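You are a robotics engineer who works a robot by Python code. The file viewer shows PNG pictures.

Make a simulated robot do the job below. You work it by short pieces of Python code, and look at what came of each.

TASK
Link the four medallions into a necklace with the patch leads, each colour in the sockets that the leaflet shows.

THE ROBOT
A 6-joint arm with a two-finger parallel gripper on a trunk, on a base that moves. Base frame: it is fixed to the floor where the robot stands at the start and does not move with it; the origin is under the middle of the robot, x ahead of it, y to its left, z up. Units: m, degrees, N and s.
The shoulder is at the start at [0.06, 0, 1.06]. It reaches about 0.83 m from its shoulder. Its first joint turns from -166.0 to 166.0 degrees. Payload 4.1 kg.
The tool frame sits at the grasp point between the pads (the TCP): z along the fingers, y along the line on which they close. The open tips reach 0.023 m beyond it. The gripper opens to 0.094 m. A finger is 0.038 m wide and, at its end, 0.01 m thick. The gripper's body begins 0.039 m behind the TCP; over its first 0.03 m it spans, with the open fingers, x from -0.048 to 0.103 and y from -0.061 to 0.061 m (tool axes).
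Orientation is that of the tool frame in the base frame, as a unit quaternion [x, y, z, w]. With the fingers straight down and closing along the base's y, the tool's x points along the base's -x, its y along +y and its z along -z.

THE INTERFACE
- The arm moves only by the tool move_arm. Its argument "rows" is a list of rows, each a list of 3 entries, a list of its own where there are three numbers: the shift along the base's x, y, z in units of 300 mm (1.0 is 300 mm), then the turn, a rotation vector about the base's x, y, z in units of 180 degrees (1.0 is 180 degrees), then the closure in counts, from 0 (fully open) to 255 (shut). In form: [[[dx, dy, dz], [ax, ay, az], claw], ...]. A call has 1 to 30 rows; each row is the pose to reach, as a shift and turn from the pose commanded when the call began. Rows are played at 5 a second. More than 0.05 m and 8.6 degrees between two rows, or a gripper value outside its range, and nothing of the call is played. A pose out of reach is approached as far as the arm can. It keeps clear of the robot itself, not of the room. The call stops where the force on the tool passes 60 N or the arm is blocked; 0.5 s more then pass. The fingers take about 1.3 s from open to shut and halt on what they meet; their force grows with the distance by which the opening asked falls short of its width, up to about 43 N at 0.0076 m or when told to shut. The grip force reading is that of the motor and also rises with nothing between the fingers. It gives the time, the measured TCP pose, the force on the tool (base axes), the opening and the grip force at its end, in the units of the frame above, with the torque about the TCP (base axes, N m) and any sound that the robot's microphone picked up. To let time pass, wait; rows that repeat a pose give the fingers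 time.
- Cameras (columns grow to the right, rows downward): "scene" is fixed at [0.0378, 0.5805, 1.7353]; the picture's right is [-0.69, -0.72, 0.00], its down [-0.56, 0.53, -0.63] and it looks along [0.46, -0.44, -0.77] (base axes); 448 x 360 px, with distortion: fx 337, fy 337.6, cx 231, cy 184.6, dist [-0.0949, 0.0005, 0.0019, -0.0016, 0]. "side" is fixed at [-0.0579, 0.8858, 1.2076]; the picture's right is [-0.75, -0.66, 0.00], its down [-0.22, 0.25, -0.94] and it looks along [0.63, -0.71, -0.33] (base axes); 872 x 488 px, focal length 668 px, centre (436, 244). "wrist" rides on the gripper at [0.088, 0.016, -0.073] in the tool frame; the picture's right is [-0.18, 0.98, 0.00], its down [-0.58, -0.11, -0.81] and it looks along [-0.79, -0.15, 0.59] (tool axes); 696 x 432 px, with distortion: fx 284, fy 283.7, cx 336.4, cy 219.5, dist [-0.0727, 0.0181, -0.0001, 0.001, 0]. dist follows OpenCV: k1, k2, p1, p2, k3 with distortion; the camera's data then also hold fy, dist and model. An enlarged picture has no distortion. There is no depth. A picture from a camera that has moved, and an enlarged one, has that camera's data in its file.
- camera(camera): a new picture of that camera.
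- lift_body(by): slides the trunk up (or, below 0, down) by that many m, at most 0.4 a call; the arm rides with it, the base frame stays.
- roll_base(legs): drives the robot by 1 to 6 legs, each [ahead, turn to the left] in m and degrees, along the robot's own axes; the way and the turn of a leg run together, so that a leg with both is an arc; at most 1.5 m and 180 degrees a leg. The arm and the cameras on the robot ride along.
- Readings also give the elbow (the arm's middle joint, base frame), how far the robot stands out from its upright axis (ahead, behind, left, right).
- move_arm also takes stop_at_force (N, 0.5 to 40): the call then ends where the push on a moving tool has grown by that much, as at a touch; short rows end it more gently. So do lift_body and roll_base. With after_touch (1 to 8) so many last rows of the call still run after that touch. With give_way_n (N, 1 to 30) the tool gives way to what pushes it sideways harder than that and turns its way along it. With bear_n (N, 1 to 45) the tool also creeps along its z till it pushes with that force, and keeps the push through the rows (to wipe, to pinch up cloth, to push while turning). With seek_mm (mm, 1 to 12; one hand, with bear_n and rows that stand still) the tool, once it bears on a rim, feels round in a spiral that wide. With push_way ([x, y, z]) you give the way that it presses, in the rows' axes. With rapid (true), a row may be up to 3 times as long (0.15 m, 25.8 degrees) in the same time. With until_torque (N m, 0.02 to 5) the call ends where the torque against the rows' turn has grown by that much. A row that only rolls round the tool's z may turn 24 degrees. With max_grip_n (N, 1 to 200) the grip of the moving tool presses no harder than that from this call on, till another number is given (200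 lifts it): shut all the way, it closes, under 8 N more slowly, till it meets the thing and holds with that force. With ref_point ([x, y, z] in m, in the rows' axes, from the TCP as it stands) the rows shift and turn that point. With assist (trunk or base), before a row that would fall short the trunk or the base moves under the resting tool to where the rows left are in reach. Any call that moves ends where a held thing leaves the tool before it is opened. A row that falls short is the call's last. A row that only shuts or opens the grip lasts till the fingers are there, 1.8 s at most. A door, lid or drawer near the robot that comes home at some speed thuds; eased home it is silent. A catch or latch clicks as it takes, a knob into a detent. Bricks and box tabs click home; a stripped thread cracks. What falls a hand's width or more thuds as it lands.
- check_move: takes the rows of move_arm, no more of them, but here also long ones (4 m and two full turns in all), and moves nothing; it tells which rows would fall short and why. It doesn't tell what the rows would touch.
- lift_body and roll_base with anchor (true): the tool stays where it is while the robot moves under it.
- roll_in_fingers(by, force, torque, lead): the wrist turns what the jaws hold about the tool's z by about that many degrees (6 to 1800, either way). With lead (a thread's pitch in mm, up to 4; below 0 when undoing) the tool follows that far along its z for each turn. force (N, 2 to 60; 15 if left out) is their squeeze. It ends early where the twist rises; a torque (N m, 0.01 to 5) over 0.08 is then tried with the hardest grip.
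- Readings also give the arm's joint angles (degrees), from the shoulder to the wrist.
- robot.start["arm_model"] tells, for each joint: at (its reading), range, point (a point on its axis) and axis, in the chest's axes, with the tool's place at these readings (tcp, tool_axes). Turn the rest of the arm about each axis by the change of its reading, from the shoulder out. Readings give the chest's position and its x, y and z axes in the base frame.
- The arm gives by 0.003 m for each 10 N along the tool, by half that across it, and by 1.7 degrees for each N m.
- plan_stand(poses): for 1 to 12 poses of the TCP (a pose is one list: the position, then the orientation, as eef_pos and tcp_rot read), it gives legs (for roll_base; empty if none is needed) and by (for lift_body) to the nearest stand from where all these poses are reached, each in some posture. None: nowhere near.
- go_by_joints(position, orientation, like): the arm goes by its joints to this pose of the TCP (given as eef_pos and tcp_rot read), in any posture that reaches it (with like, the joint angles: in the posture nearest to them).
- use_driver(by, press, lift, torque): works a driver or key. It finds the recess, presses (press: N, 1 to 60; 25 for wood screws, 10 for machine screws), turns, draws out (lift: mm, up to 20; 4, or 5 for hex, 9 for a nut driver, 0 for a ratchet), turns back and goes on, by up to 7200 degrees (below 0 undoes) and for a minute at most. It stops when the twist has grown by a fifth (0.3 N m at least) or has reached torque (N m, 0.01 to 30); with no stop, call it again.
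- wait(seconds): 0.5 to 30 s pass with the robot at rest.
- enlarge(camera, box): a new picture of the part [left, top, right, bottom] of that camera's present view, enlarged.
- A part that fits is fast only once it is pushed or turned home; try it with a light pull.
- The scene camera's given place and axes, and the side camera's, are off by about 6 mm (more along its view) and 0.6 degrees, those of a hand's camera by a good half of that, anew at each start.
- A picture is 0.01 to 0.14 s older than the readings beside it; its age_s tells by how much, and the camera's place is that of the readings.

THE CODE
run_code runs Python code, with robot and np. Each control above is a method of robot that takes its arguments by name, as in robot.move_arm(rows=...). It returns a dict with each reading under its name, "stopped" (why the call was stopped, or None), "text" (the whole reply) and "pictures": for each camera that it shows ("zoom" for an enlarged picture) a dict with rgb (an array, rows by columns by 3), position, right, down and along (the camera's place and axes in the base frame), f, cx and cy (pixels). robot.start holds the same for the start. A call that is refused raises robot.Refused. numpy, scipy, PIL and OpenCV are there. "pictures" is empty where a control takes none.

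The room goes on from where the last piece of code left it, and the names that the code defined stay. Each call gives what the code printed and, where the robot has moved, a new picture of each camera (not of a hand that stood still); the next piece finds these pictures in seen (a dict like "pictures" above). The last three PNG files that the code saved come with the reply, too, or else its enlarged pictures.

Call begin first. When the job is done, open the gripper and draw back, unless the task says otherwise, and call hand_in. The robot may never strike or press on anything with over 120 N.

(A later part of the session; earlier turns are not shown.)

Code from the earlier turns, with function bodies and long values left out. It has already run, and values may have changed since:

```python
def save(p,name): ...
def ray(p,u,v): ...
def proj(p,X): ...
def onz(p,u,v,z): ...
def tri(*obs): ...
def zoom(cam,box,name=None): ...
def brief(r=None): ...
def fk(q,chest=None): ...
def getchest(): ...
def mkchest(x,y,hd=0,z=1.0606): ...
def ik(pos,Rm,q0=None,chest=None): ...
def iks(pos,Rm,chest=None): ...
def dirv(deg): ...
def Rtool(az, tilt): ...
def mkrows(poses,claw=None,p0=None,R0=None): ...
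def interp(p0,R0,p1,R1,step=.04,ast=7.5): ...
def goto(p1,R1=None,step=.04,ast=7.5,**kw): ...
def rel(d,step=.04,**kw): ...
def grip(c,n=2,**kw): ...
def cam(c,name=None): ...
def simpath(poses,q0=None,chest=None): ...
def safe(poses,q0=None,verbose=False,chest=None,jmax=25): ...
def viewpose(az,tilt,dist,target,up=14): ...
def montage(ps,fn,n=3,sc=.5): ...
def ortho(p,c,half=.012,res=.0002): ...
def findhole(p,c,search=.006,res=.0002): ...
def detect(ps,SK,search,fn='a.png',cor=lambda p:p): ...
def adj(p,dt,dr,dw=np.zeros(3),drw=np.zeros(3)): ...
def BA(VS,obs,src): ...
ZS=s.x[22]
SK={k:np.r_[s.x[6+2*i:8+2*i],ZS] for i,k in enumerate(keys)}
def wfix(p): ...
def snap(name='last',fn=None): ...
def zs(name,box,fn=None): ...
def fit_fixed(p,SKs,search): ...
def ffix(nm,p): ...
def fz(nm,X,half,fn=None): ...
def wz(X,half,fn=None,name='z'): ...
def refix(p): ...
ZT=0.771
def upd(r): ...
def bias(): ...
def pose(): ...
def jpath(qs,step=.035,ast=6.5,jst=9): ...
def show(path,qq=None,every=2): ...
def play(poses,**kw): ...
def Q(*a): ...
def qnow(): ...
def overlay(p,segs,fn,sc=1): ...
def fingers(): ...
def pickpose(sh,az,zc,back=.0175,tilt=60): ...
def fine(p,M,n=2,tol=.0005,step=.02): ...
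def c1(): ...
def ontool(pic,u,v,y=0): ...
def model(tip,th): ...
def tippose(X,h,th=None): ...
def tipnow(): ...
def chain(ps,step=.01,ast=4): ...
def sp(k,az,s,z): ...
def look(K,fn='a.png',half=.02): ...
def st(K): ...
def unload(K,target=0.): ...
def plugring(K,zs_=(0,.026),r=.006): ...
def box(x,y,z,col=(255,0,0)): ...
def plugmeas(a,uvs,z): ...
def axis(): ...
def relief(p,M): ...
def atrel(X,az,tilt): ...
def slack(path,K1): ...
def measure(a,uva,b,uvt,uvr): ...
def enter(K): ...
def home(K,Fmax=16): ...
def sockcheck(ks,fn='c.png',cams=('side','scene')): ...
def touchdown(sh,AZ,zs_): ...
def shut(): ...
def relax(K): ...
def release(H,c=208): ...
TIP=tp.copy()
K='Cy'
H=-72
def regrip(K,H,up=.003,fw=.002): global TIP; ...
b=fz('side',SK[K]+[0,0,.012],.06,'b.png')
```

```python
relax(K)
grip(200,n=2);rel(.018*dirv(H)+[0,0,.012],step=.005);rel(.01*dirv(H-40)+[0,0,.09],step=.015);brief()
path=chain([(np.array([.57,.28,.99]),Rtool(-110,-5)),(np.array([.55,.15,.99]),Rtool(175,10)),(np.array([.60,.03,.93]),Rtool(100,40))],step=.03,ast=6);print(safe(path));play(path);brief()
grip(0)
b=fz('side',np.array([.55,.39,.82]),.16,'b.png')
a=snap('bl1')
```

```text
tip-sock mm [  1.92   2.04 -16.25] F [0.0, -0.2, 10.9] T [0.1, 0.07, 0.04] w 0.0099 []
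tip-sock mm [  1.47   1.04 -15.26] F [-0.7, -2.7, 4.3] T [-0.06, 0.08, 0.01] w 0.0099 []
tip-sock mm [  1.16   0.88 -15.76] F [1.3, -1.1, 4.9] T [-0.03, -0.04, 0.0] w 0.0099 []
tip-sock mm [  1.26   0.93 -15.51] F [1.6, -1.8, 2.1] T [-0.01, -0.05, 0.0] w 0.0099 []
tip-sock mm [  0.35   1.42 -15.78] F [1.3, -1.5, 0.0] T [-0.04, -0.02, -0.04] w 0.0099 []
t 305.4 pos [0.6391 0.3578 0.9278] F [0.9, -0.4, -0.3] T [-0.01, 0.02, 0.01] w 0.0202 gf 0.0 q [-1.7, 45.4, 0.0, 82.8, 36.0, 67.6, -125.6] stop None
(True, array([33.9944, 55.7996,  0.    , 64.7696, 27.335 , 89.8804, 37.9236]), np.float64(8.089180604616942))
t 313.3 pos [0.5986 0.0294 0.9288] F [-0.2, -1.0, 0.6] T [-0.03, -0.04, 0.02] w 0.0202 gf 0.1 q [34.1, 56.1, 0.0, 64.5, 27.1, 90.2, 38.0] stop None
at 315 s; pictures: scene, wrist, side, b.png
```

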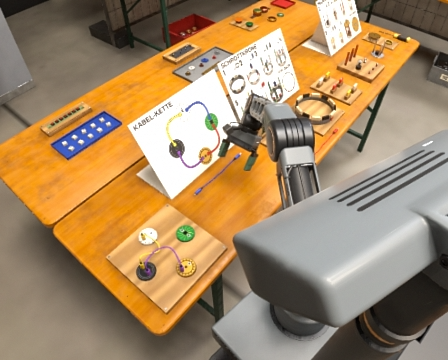

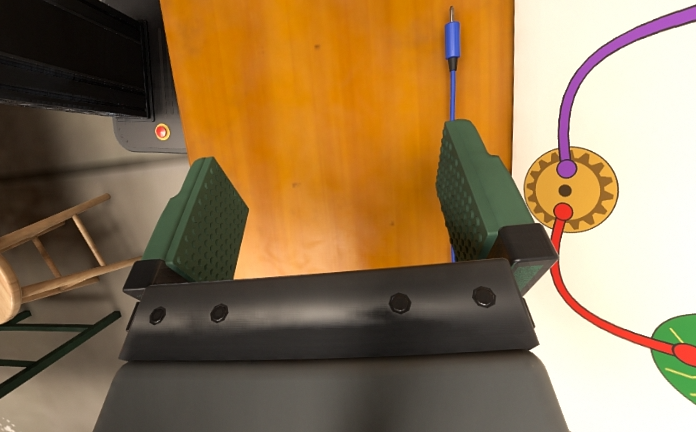

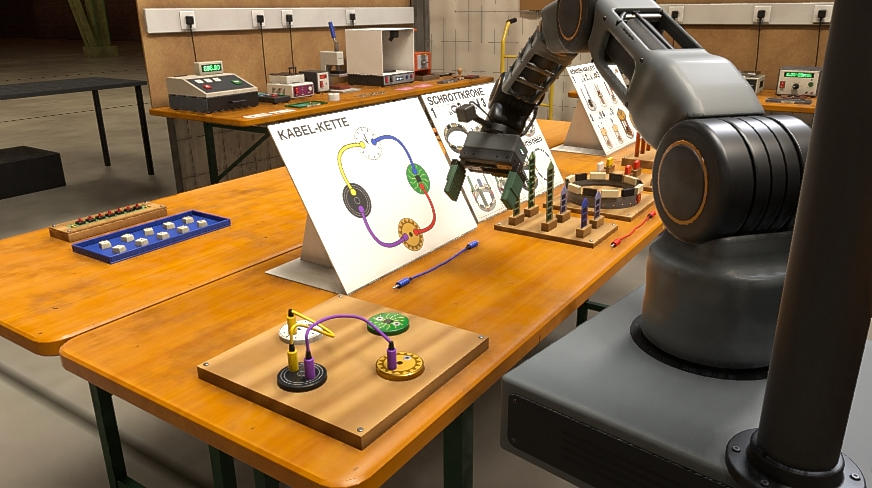

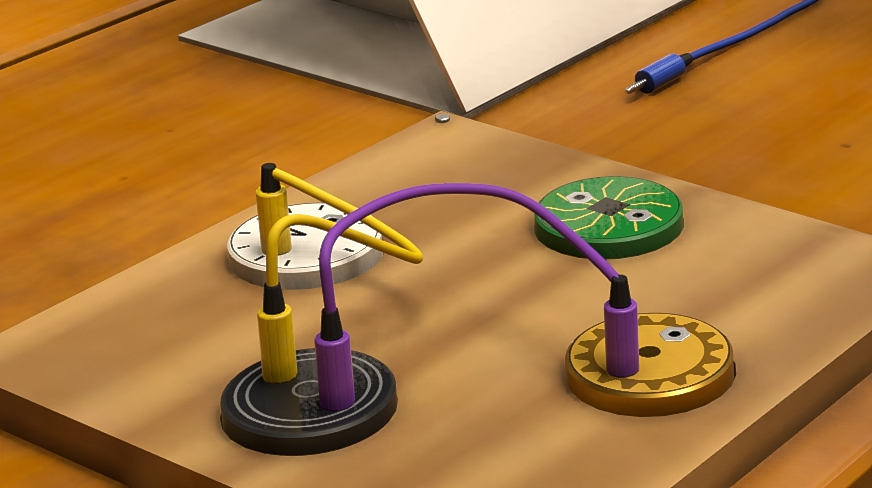

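```python
for uv in[(514,5),(512,165)]:print('leaf',onz(a,*uv,.774))
for uv in[(452,7),(452,22),(453,57),(453,120),(452,255)]:print('blue',onz(a,*uv,.777))
p,M=pose()
for uv in[(146,286),(506,259),(119,360),(538,347)]:
    o,d=ray(a,*uv);o=M.T@(o-p);d=M.T@d;print('rail',(o+d*(.02-o[0])/d[0])*1000)
b=fz('side',np.array([.69,.035,.777]),.12,'b.png');c=fz('scene',np.array([.69,.035,.777]),.18,'c.png')
d=fz('side',np.array([.50,-.36,.777]),.14,'a.png')
```

```text
leaf [0.723 0.174 0.774]
leaf [0.7408 0.0466 0.774 ]
blue [0.6736 0.1705 0.777 ]
blue [0.6747 0.1594 0.777 ]
blue [0.6783 0.1327 0.777 ]
blue [0.6838 0.0823 0.777 ]
blue [ 0.6985 -0.0408  0.777 ]
rail [ 20.     -53.5151 -36.78  ]
rail [ 20.      49.3601 -37.4507]
rail [ 20.     -53.0025 -58.0153]
rail [ 20.      49.1547 -58.3606]
at 315 s; pictures: b.png, c.png, a.png
```

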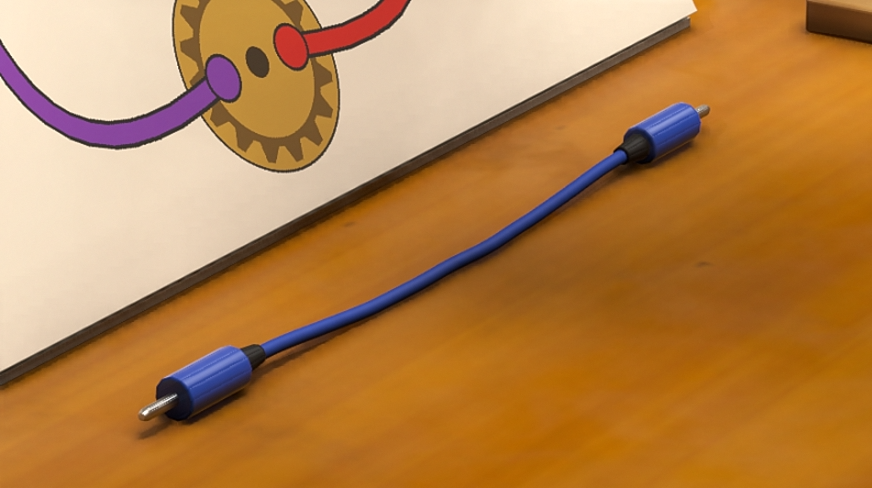

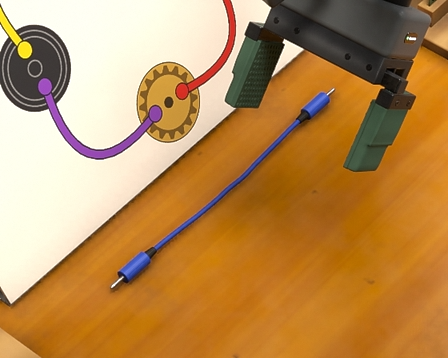

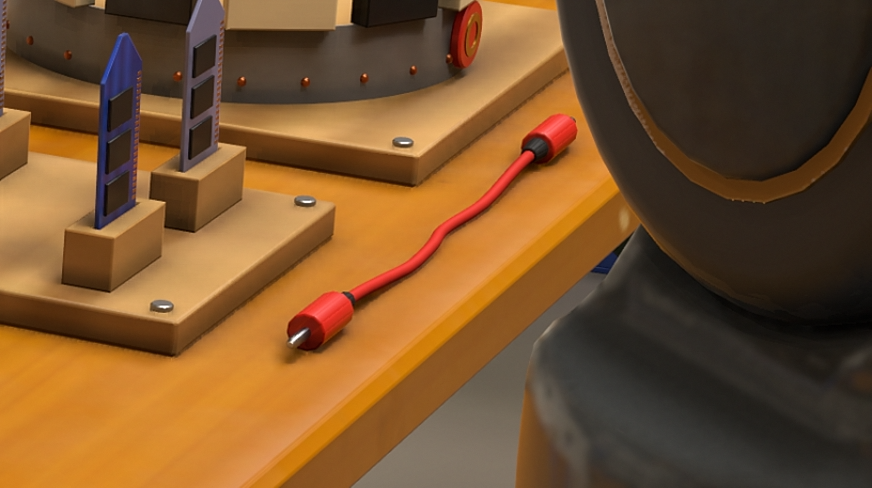

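```python
sh=np.array([0.6752,0.1575,ZT+.006]);AZ=98
def vpose(c,az,ztip): 
    return np.array([c[0],c[1],ztip+.023]),Rtool(az,0)
cen=sh-.013*dirv(AZ)
grip(178)
path=chain([(np.array([.62,.13,.93]),Rtool(98,10)),vpose(cen,AZ,ZT+.10),vpose(cen,AZ,ZT+.025)],step=.02,ast=5);print(safe(path));r=play(path,stop_at_force=4);brief()
a=wz(cen,.05,'a.png');b=fz('side',cen+[0,0,.03],.12,'b.png')
```

```text
(True, array([10.5538, 56.9201,  0.    , 76.3098,  0.0053, 46.7739, 70.9978]), np.float64(5.640019106718256))
t 326.7 pos [0.6751 0.1444 0.8216] F [-0.3, 0.2, -0.1] T [-0.03, 0.02, 0.02] w 0.0282 gf 0.1 q [10.6, 56.5, 0.0, 76.8, -0.1, 46.5, 70.6] stop None
at 327 s; pictures: scene, wrist, side, a.png, b.png
```

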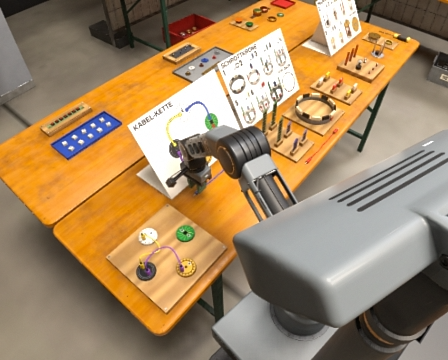

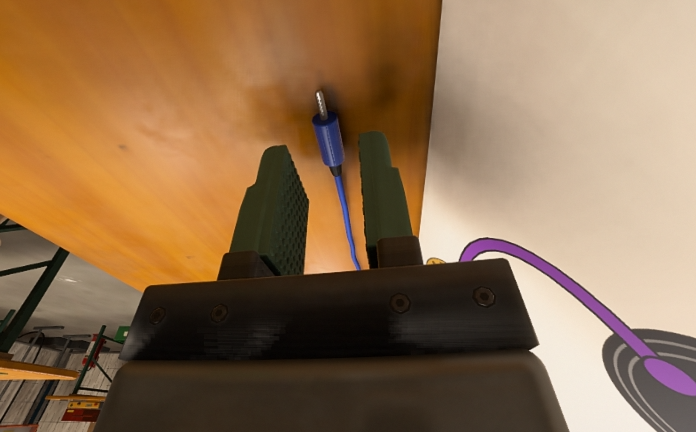

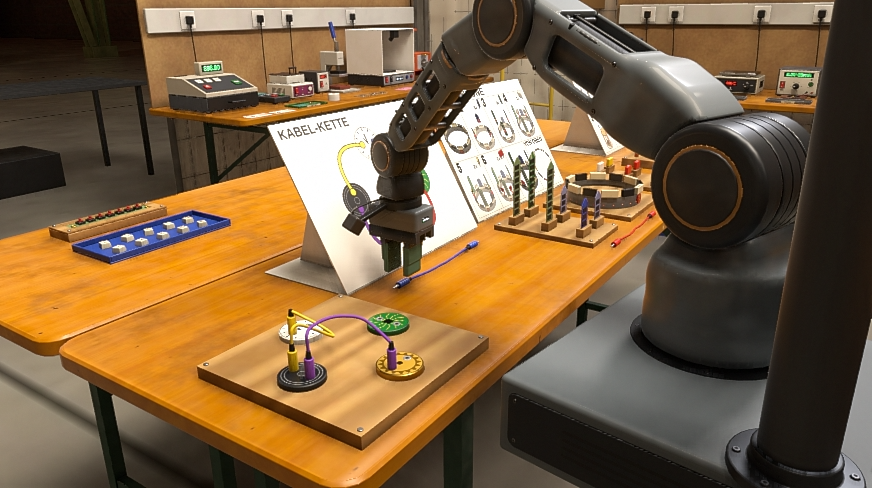

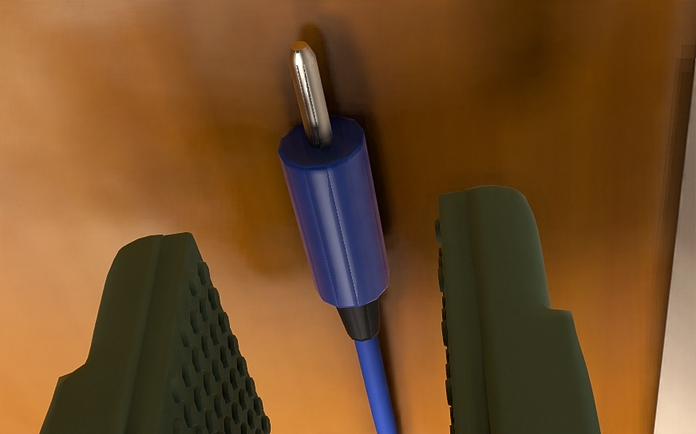

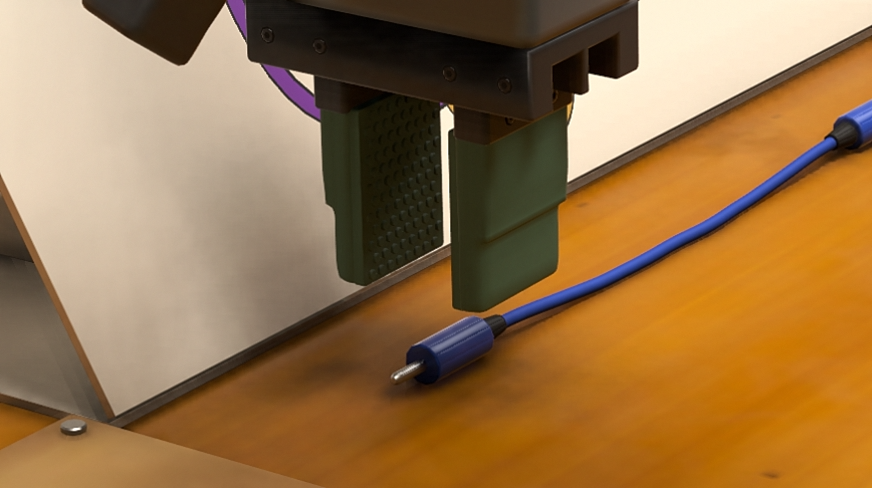

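```python
t=onz(a,301,43,ZT+.006);s_=onz(a,321,142,ZT+.006);print(t,s_)
cen=s_-.013*dirv(AZ)
goto(*vpose(cen,AZ,ZT+.006),step=.006,stop_at_force=3)
r=rel([0,0,-.010],step=.001,stop_at_force=2.5);brief();print(pose()[0]-[0,0,.023])
rel([0,0,.0007]);shut()
rel([-.005,0,.03],step=.01);goto([.63,.11,ZT+.023+.09],Rtool(100,0),step=.015);brief()
p,M=pose();b=fz('side',p+[0,-.05,-.05],.14,'b.png')
```

```text
[0.6722 0.1724 0.777 ] [0.6737 0.1584 0.777 ]
STOPPED stopped in row 9: the force on the tool changed by as much as was asked; the commanded pose now lies on the row's line, as far along as the tool got
t 330.3 pos [0.6753 0.1437 0.7933] F [-0.9, 0.2, 0.5] T [0.0, 0.05, -0.01] w 0.0282 gf 0.1 q [10.6, 60.0, 0.0, 75.6, -0.1, 44.4, 71.1] stop stopped in row 9: the force on the tool changed by as much as was asked; the commanded pose now lies on the row's line, as far along as the tool got
[0.6754 0.1452 0.7701]
t 333.2 pos [0.6745 0.1461 0.794 ] F [0.7, 0.4, -0.2] T [0.02, -0.02, -0.02] w 0.0106 gf 42.2 q [10.6, 59.9, 0.0, 75.6, -0.1, 44.4, 71.2] stop None
[0.6785 0.1263 0.7711]
t 336.0 pos [0.6293 0.1087 0.8842] F [-0.2, -0.2, -0.8] T [0.0, 0.0, 0.02] w 0.0106 gf 43.3 q [15.4, 43.6, 0.0, 88.8, 0.0, 47.8, 64.4] stop None
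at 336 s; pictures: scene, wrist, side, b.png
```

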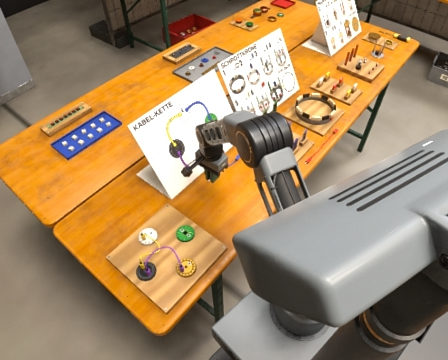

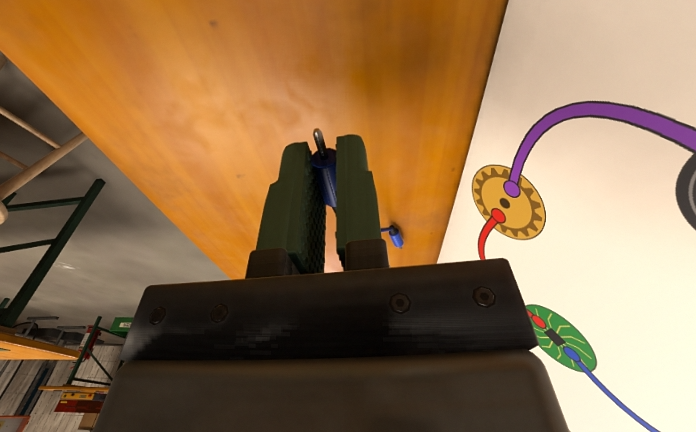

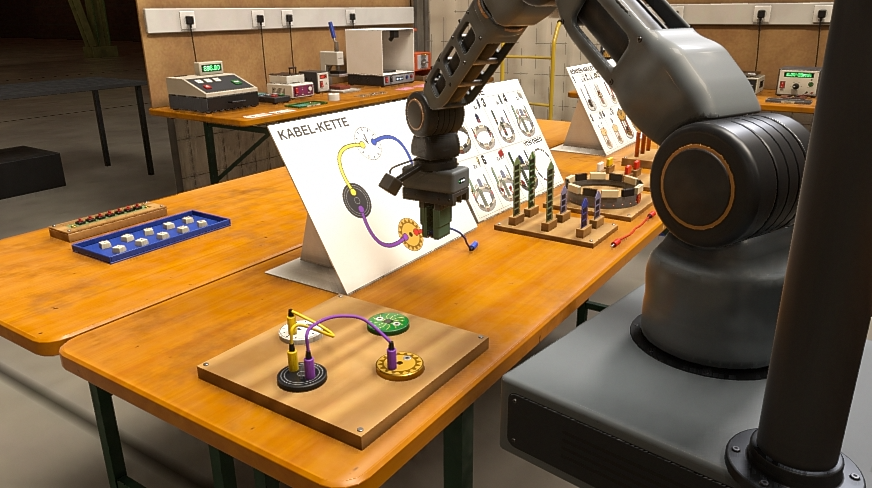

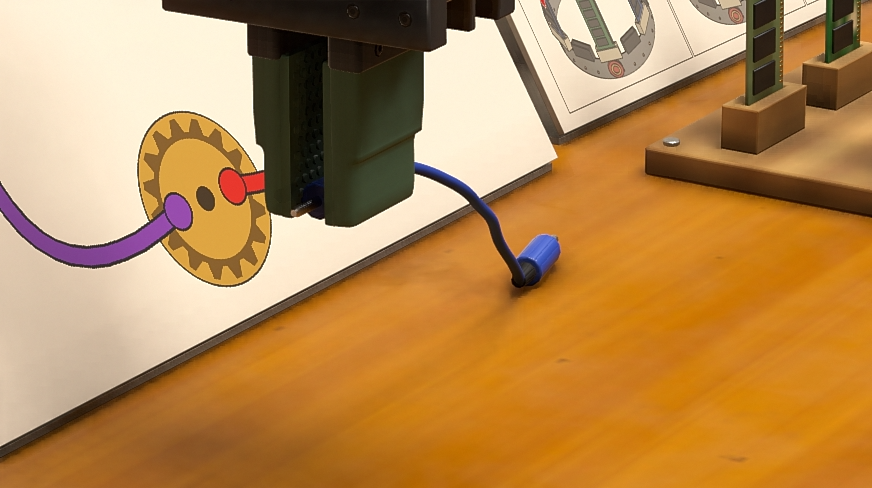

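```python
path=chain([(np.array([.57,.12,ZT+.023+.085]),Rtool(112,0)),(np.array([.50,.165,ZT+.023+.02]),Rtool(122,0)),(np.array([.49,.175,ZT+.023+.005]),Rtool(122,0))],step=.01,ast=4);print(safe(path));play(path)
r=rel([0,0,-.009],step=.001,stop_at_force=2.5);rel([0,0,.0005]);grip(178);rel([0,0,.10],step=.02);brief()
b=fz('side',np.array([.56,.08,.777]),.17,'b.png');c=fz('scene',np.array([.56,.08,.777]),.2,'c.png')
```

```text
(True, array([ 11.4637,  38.0747,   0.    , 123.3805,  -0.0038,  18.5655,
        46.0917]), np.float64(2.4905765129668254))
STOPPED stopped in row 6: the force on the tool changed by as much as was asked; the commanded pose now lies on the row's line, as far along as the tool got
t 348.1 pos [0.4905 0.1741 0.8958] F [-0.3, -0.3, 0.1] T [0.02, 0.05, 0.01] w 0.0283 gf 0.1 q [11.7, 22.0, 0.0, 125.3, 0.0, 32.7, 45.6] stop None
at 348 s; pictures: scene, wrist, side, b.png, c.png
```

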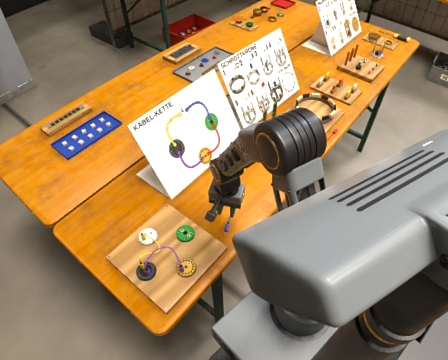

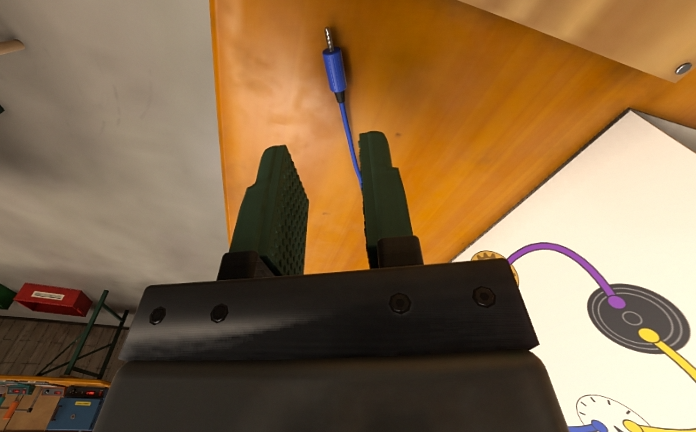

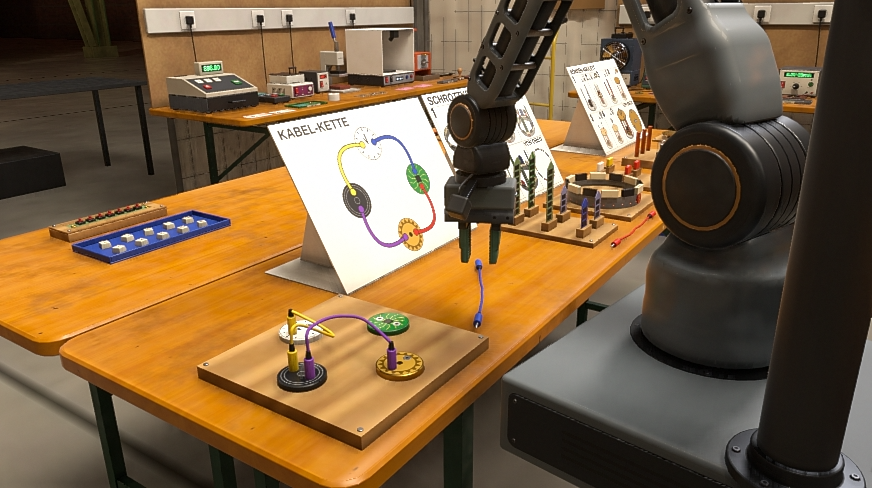

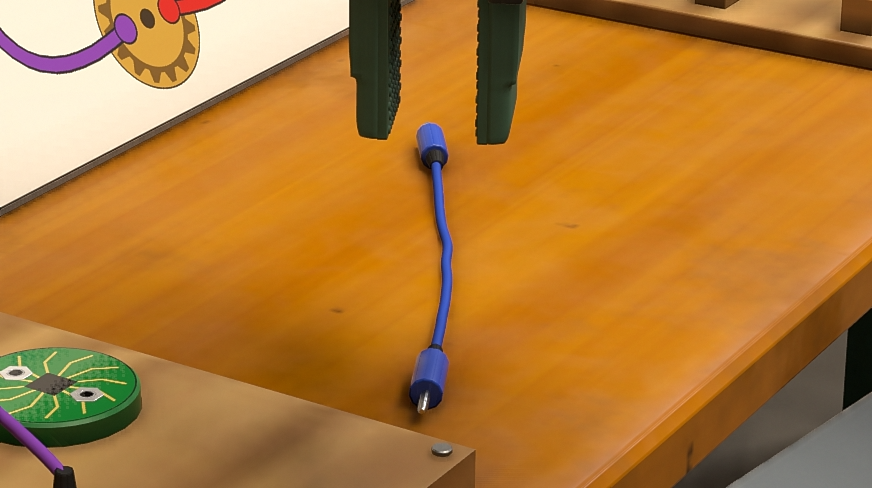

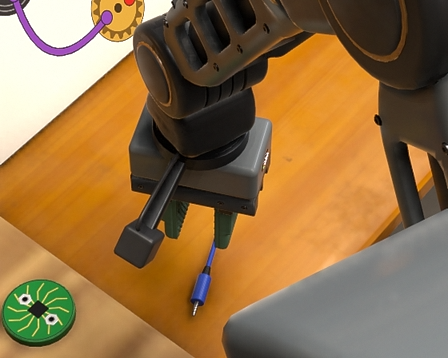

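```python
s_=onz(b,430,131,ZT+.006);r_=onz(b,434,156,ZT+.006);print(s_,r_,np.linalg.norm(s_-r_))
AZ=np.degrees(np.arctan2(*(s_-r_)[[1,0]]));sh=r_+.026*dirv(AZ);print(AZ,sh)
TILT=60;BACK=.0175
tg=pickpose(sh,AZ,ZT+.04,BACK,TILT);print(iks(*tg),iks(*pickpose(sh,AZ,ZT,BACK,TILT)))
path=chain([(np.array([.53,.10,.95]),Rtool(180,0)),(np.array([.58,.04,.94]),Rtool(-80,10)),pickpose(sh,AZ,ZT+.10,BACK,45),tg],step=.025,ast=5);print(safe(path))
```

```text
[ 0.64   -0.0176  0.777 ] [0.6205 0.0048 0.777 ] 0.029709056935036792
-48.96072993739955 [ 0.6375 -0.0148  0.777 ]
[array([  18.0415,   49.6188,    0.    ,  111.6478, -141.2021,   44.5036,
        -13.427 ]), array([ 18.0292,  49.6155,   0.    , 111.6687,  38.8091, -44.5201,
       166.5764])] [array([  18.0409,   56.3833,    0.    ,  108.3304, -143.2502,   47.2293,
        -10.4857]), array([ 18.0291,  56.3799,   0.    , 108.3521,  36.7606, -47.246 ,
       169.5184])]
(True, array([  18.0415,   49.6188,    0.    ,  111.6478, -141.2021,   44.5036,
        -13.427 ]), np.float64(17.392517548217437))
at 348 s; pictures: none, as the robot has not moved
```

```python
play(path);brief();grip(170)
a=wz(sh-.006*dirv(AZ),.045,'a.png')
```

```text
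t 358.1 pos [0.6164 0.0069 0.8378] F [0.2, -0.1, 0.2] T [0.0, -0.02, 0.02] w 0.0283 gf 0.1 q [18.2, 49.6, 0.0, 112.2, -142.3, 44.8, -12.7] stop None
at 359 s; pictures: scene, wrist, side, a.png
```

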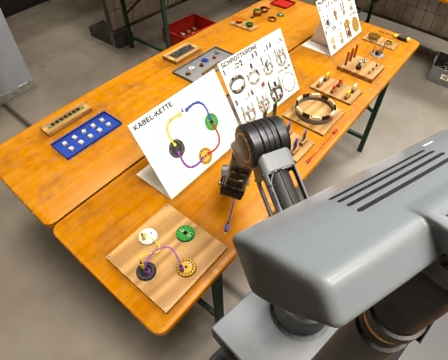

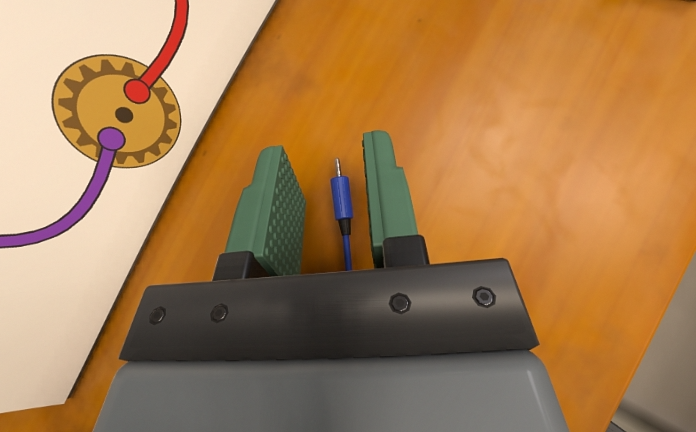

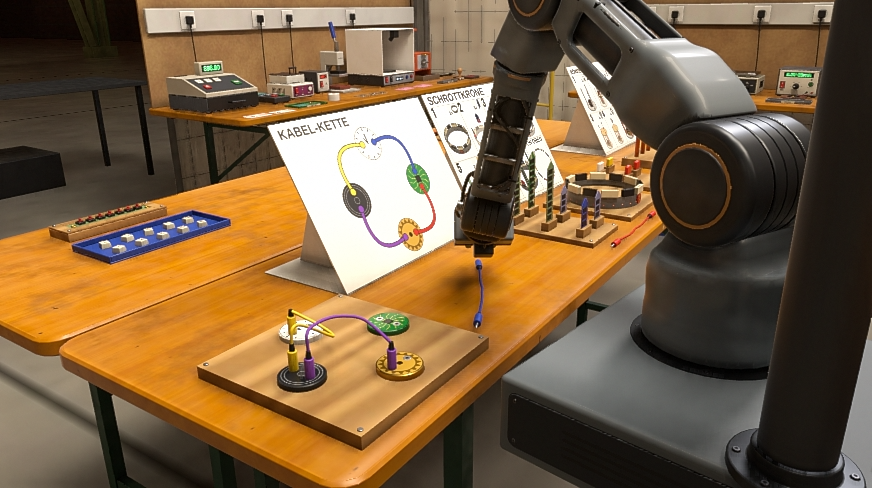

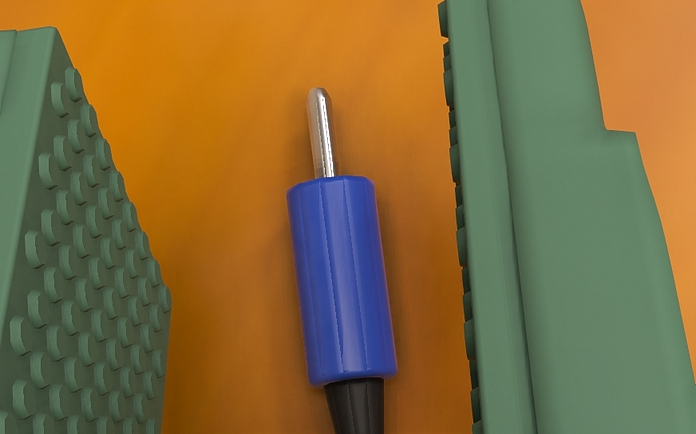

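```python
BACK=.0195
sh,AZ=plugmeas(a,[(318,88),(330,185),(353,378)],ZT+.006)
r=touchdown(sh,AZ,ZT)
a=wz(sh-.006*dirv(AZ),.04,'a.png')
```

```text
sh [ 0.6385 -0.0127  0.777 ] az -47.5 len 25.8 13.3 back 19.4 tool [array([-31.5,  -2.9,  67.8]), array([-38.2,  -2.5,  56.3]), array([-51. ,  -1.9,  34. ])]
STOPPED stopped in row 8: the force on the tool changed by as much as was asked; the commanded pose now lies on the row's line, as far along as the tool got
t 363.1 pos [0.6184 0.0083 0.7989] F [1.0, 0.4, 0.1] T [-0.02, 0.01, 0.0] w 0.0315 gf 0.1 q [18.5, 56.2, 0.0, 109.1, -146.2, 46.9, -9.5] stop stopped in row 8: the force on the tool changed by as much as was asked; the commanded pose now lies on the row's line, as far along as the tool got
c1 [0.6247 0.0017 0.7699] back 0.020009595816913486 lat -0.0003910874899906518
at 363 s; pictures: scene, wrist, side, a.png
```

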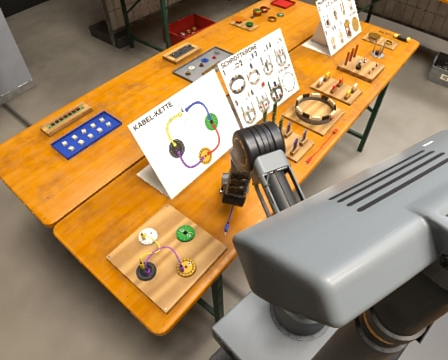

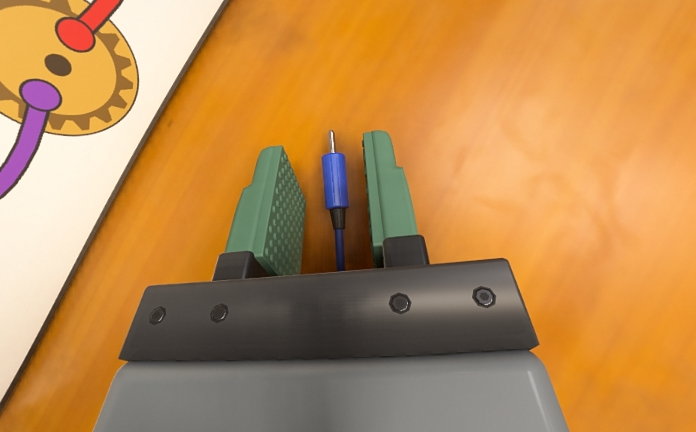

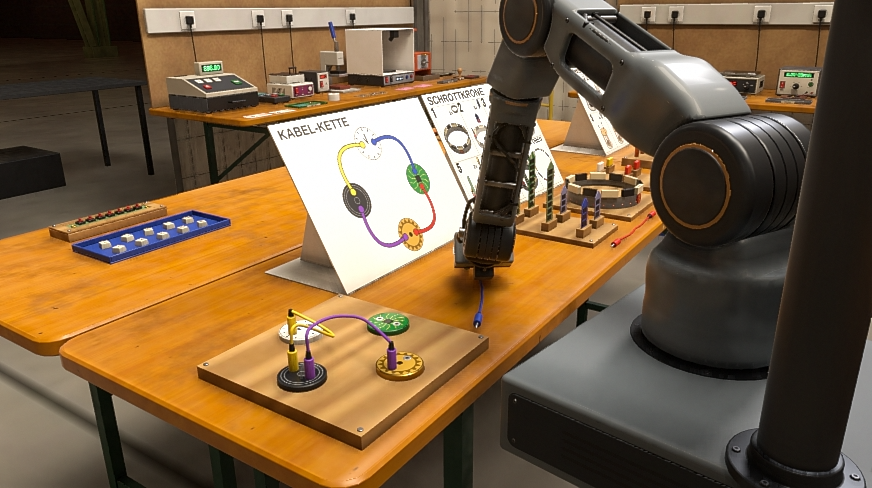

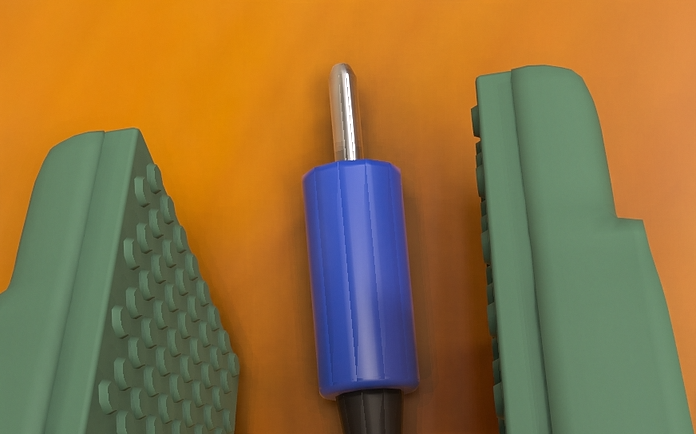

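```python
sh,AZ=plugmeas(a,[(343,64),(352,172),(368,391)],ZT+.006)
rel([0,0,.0003]);shut()
p,M=pose();TIP=M.T@(sh+.0135*dirv(AZ)-p);TIP[1]=0;TH=30;print(TIP*1000)
rel([0,0,.02],step=.01)
path=chain([atrel([.59,.04,.89],-55,42),atrel([.55,.09,.98],-70,20),atrel([.55,.09,1.04],-110,12),atrel([.57,.07,1.04],-180,12),atrel([.585,.06,1.04],90,12)],step=.02,ast=5)
print(safe(path));play(path);upd(robot.wait(seconds=2));brief()
```

```text
sh [ 0.6378 -0.0134  0.777 ] az -48.0 len 26.0 13.2 back 20.0 tool [array([ 4. ,  0.8, 48.1]), array([-2.7,  0.7, 36.7]), array([-15.9,   0.1,  14.3])]
t 366.0 pos [0.6183 0.0084 0.7989] F [-0.8, 0.6, 0.3] T [0.02, -0.01, 0.0] w 0.0106 gf 43.3 q [18.5, 56.2, 0.0, 109.1, -146.2, 47.0, -9.5] stop None
[0.6248 0.0016 0.7702]
[ 3.7074  0.     48.3274]
(True, array([24.3102, 26.4186,  0.    , 87.0311, 11.4623, 71.9722, 61.1666]), np.float64(16.284705446781345))
t 380.4 pos [0.5864 0.0814 1.0498] F [-0.1, -1.4, -0.5] T [-0.01, -0.01, -0.02] w 0.0106 gf 43.4 q [24.3, 26.6, 0.0, 86.7, 11.3, 72.0, 61.2] stop None
at 380 s; pictures: scene, wrist, side
```

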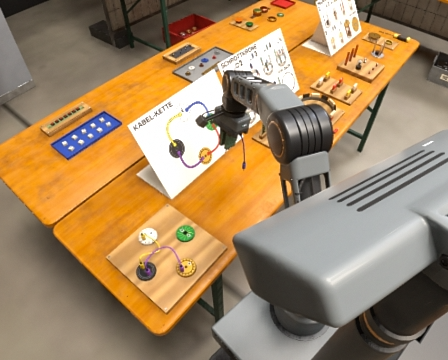

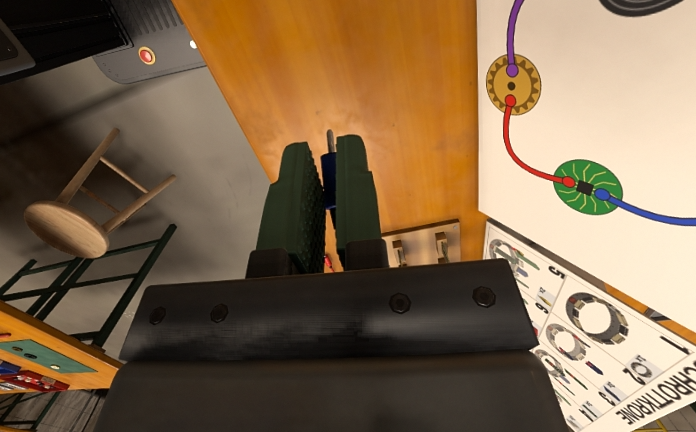

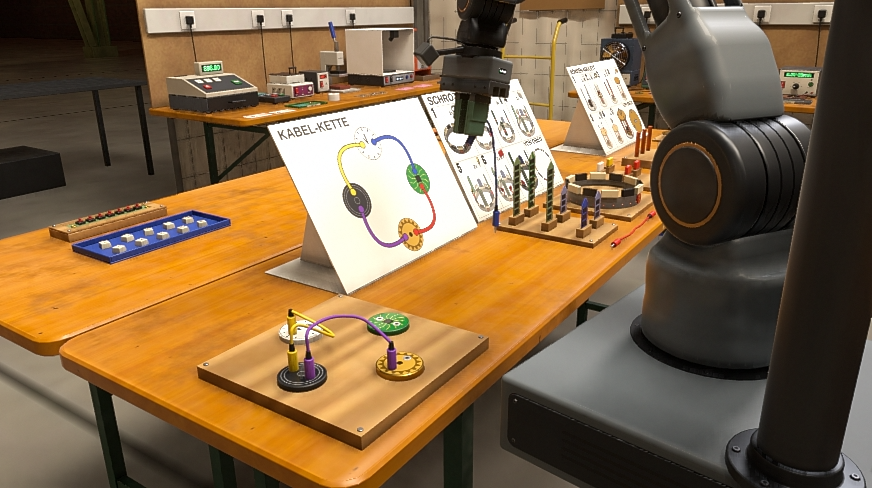

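```python
ft=tri((ffix('side',seen['side']),496,232),(ffix('scene',seen['scene']),243,170));print(ft,ft[0]-relief(*pose()))
L=relief(*pose())[2]-ft[0][2];K='Gb';H=45
path=chain([atrel([.585,.05,ZT+L+.004],90,12),atrel([.585,.09,ZT+L-.015],90,10),atrel([.584,.15,ZT+L-.055],88,0),atrel([.581,.21,.905],75,-15),tippose(SK[K]+[0,0,.04],H)],step=.008,ast=3)
print(safe(path));r=play(path,stop_at_force=6);upd(robot.wait(seconds=1));brief()
p,M=pose()
b=fz('side',p+M@np.array([-.01,0,.025]),.06,'b.png');a=wz(p+M@np.array([-.005,0,.03]),.035,'a.png')
```

```text
(array([0.5895, 0.0017, 0.849 ]), [0.0018, 0.0018]) [ 0.0035 -0.0583 -0.1918]
(True, array([-13.8485,  49.0348,   0.    ,  83.9387, -15.8227,  73.819 ,
       156.4681]), np.float64(5.227229392804659))
t 396.1 pos [0.5905 0.3102 0.8802] F [-0.2, -0.3, 0.2] T [0.02, 0.03, 0.0] w 0.0106 gf 42.6 q [-13.7, 49.0, 0.0, 83.9, -15.6, 73.6, 155.9] stop None
at 396 s; pictures: scene, wrist, side, b.png, a.png
```

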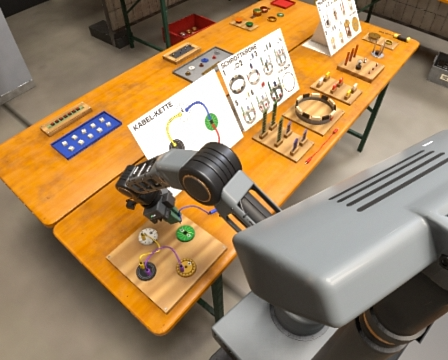

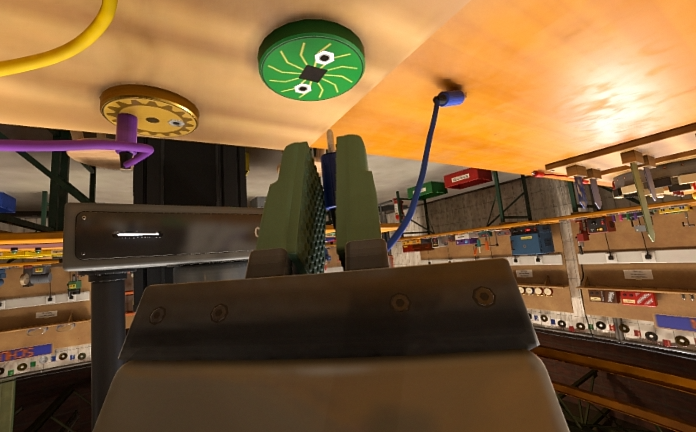

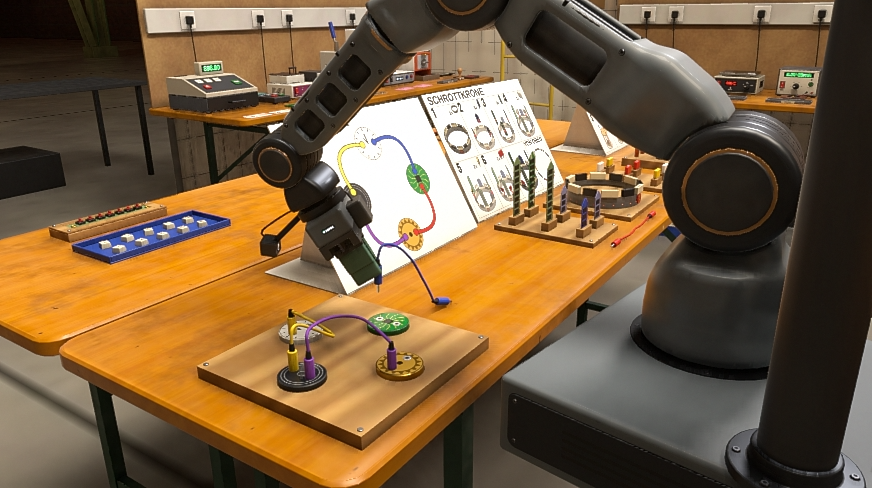

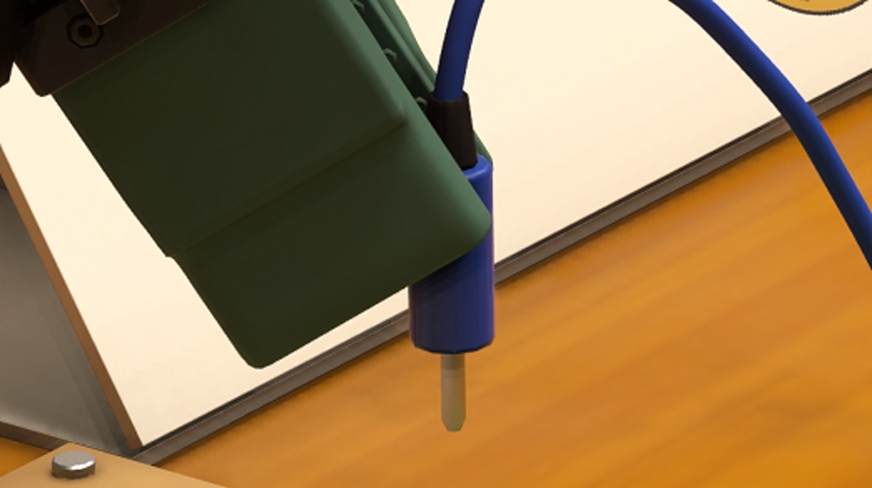

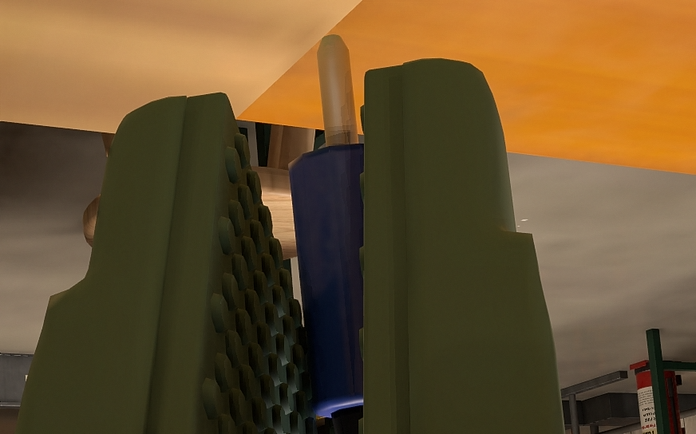

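```python
tp,th=measure(a,(331,37),b,(454,430),(449,96))
TIP=tp.copy();TH=th
goto(*tippose(SK[K]+[0,0,.015],H),step=.005,stop_at_force=4)
fine(*tippose(SK[K]+[0,0,.004],H),n=1,step=.005);upd(robot.wait(seconds=.5));st(K)
a=look(K);b=fz('side',SK[K]+[0,0,.012],.05)
overlay(b,[([tipnow()],(0,255,255)),([SK[K]],(255,0,0))],'b.png',1.3)
```

```text
tip [ 3.1144 -0.0912 49.1854] [0.0003, 0.0003] theta 31.034497684845665 len 0.049673920452334555
err mm [0.01 0.27 0.22] deg 0.18
tip-sock mm [0.16 0.37 4.16] F [0.5, -0.5, -0.7] T [0.0, -0.04, -0.05] w 0.0106 []
at 400 s; pictures: scene, wrist, side, a.png, b.png
```

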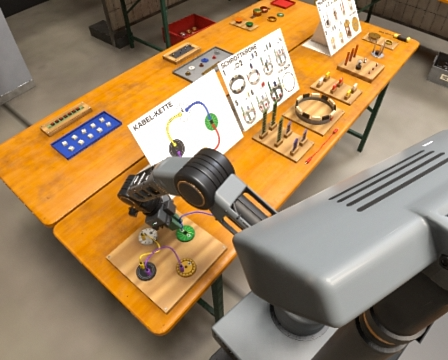

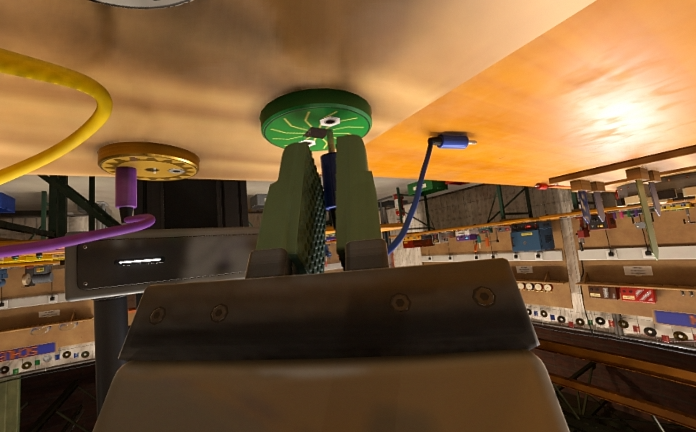

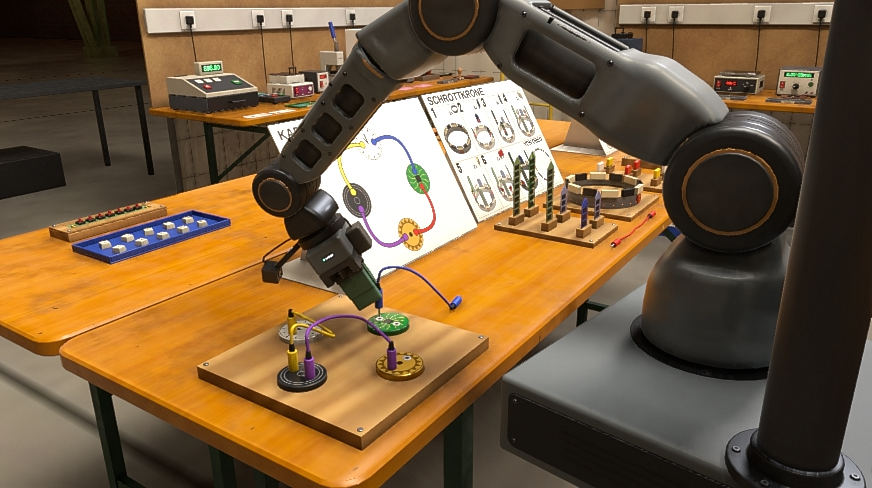

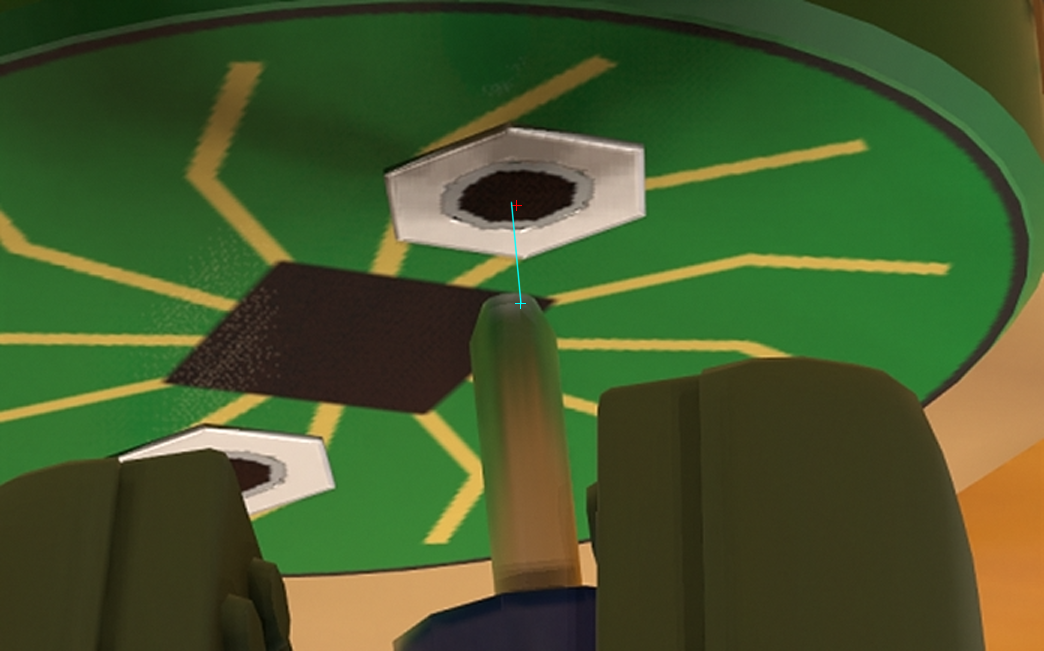

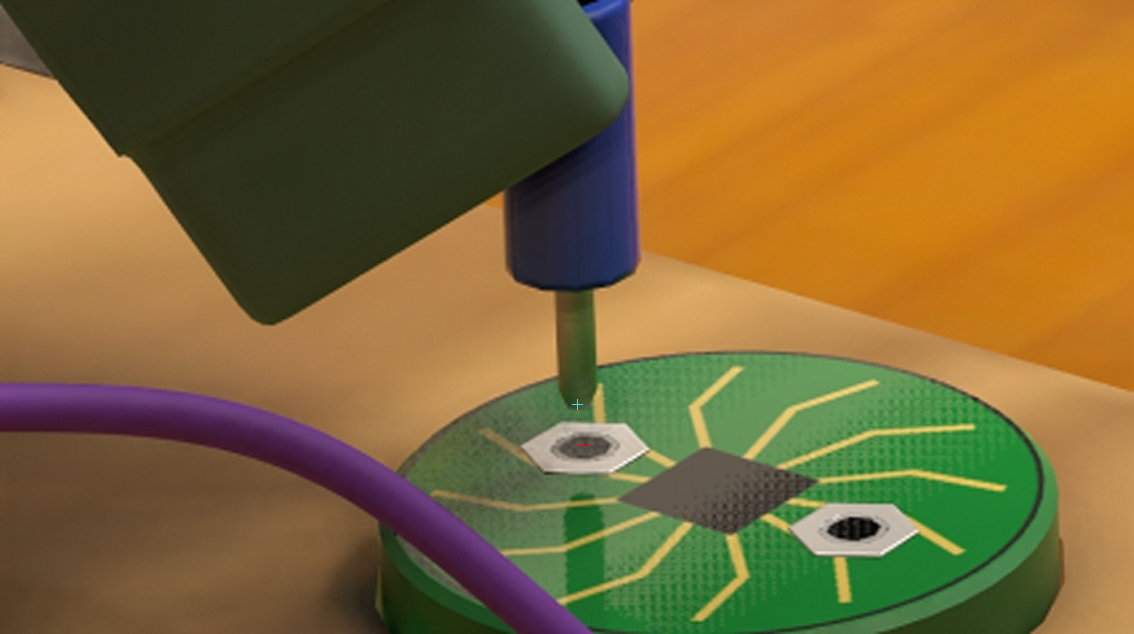

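```python
p,M=pose();rel(.0005*M[:,1]-.0005*dirv(H)+[0,0,-.001],step=.001)
r=enter(K)
if tipnow()[2]-ZS<-.0025: home(K,16)
a=look(K);b=fz('side',SK[K]+[0,0,.012],.06,'b.png')
```

```text
tip-sock mm [ 0.36 -0.46 -3.75] F [1.3, 1.0, 2.5] T [0.03, -0.03, -0.02] w 0.0106 []
tip-sock mm [ 0.56 -0.97 -7.39] F [2.8, 0.5, 2.1] T [0.05, -0.04, 0.01] w 0.0106 []
tip-sock mm [ 0.47 -0.75 -8.16] F [0.2, -0.2, 5.7] T [-0.1, 0.09, -0.02] w 0.0106 []
tip-sock mm [ 0.78 -1.14 -9.47] F [-0.5, -0.9, 10.6] T [-0.17, 0.17, 0.01] w 0.0106 []
tip-sock mm [ -0.09  -0.5  -13.59] F [-1.0, -0.1, 9.2] T [-0.18, 0.17, 0.01] w 0.0106 ['heard: snap']
tip-sock mm [  0.11  -1.15 -14.57] F [-1.1, -0.9, 8.9] T [-0.16, 0.12, 0.02] w 0.0106 []
tip-sock mm [  0.69  -0.96 -14.23] F [0.2, 0.4, 9.5] T [-0.2, 0.14, 0.0] w 0.0106 []
tip-sock mm [ -0.2   -0.09 -14.16] F [-1.6, -0.6, 17.0] T [-0.23, 0.25, -0.01] w 0.0106 []
at 410 s; pictures: scene, wrist, side, a.png, b.png
```

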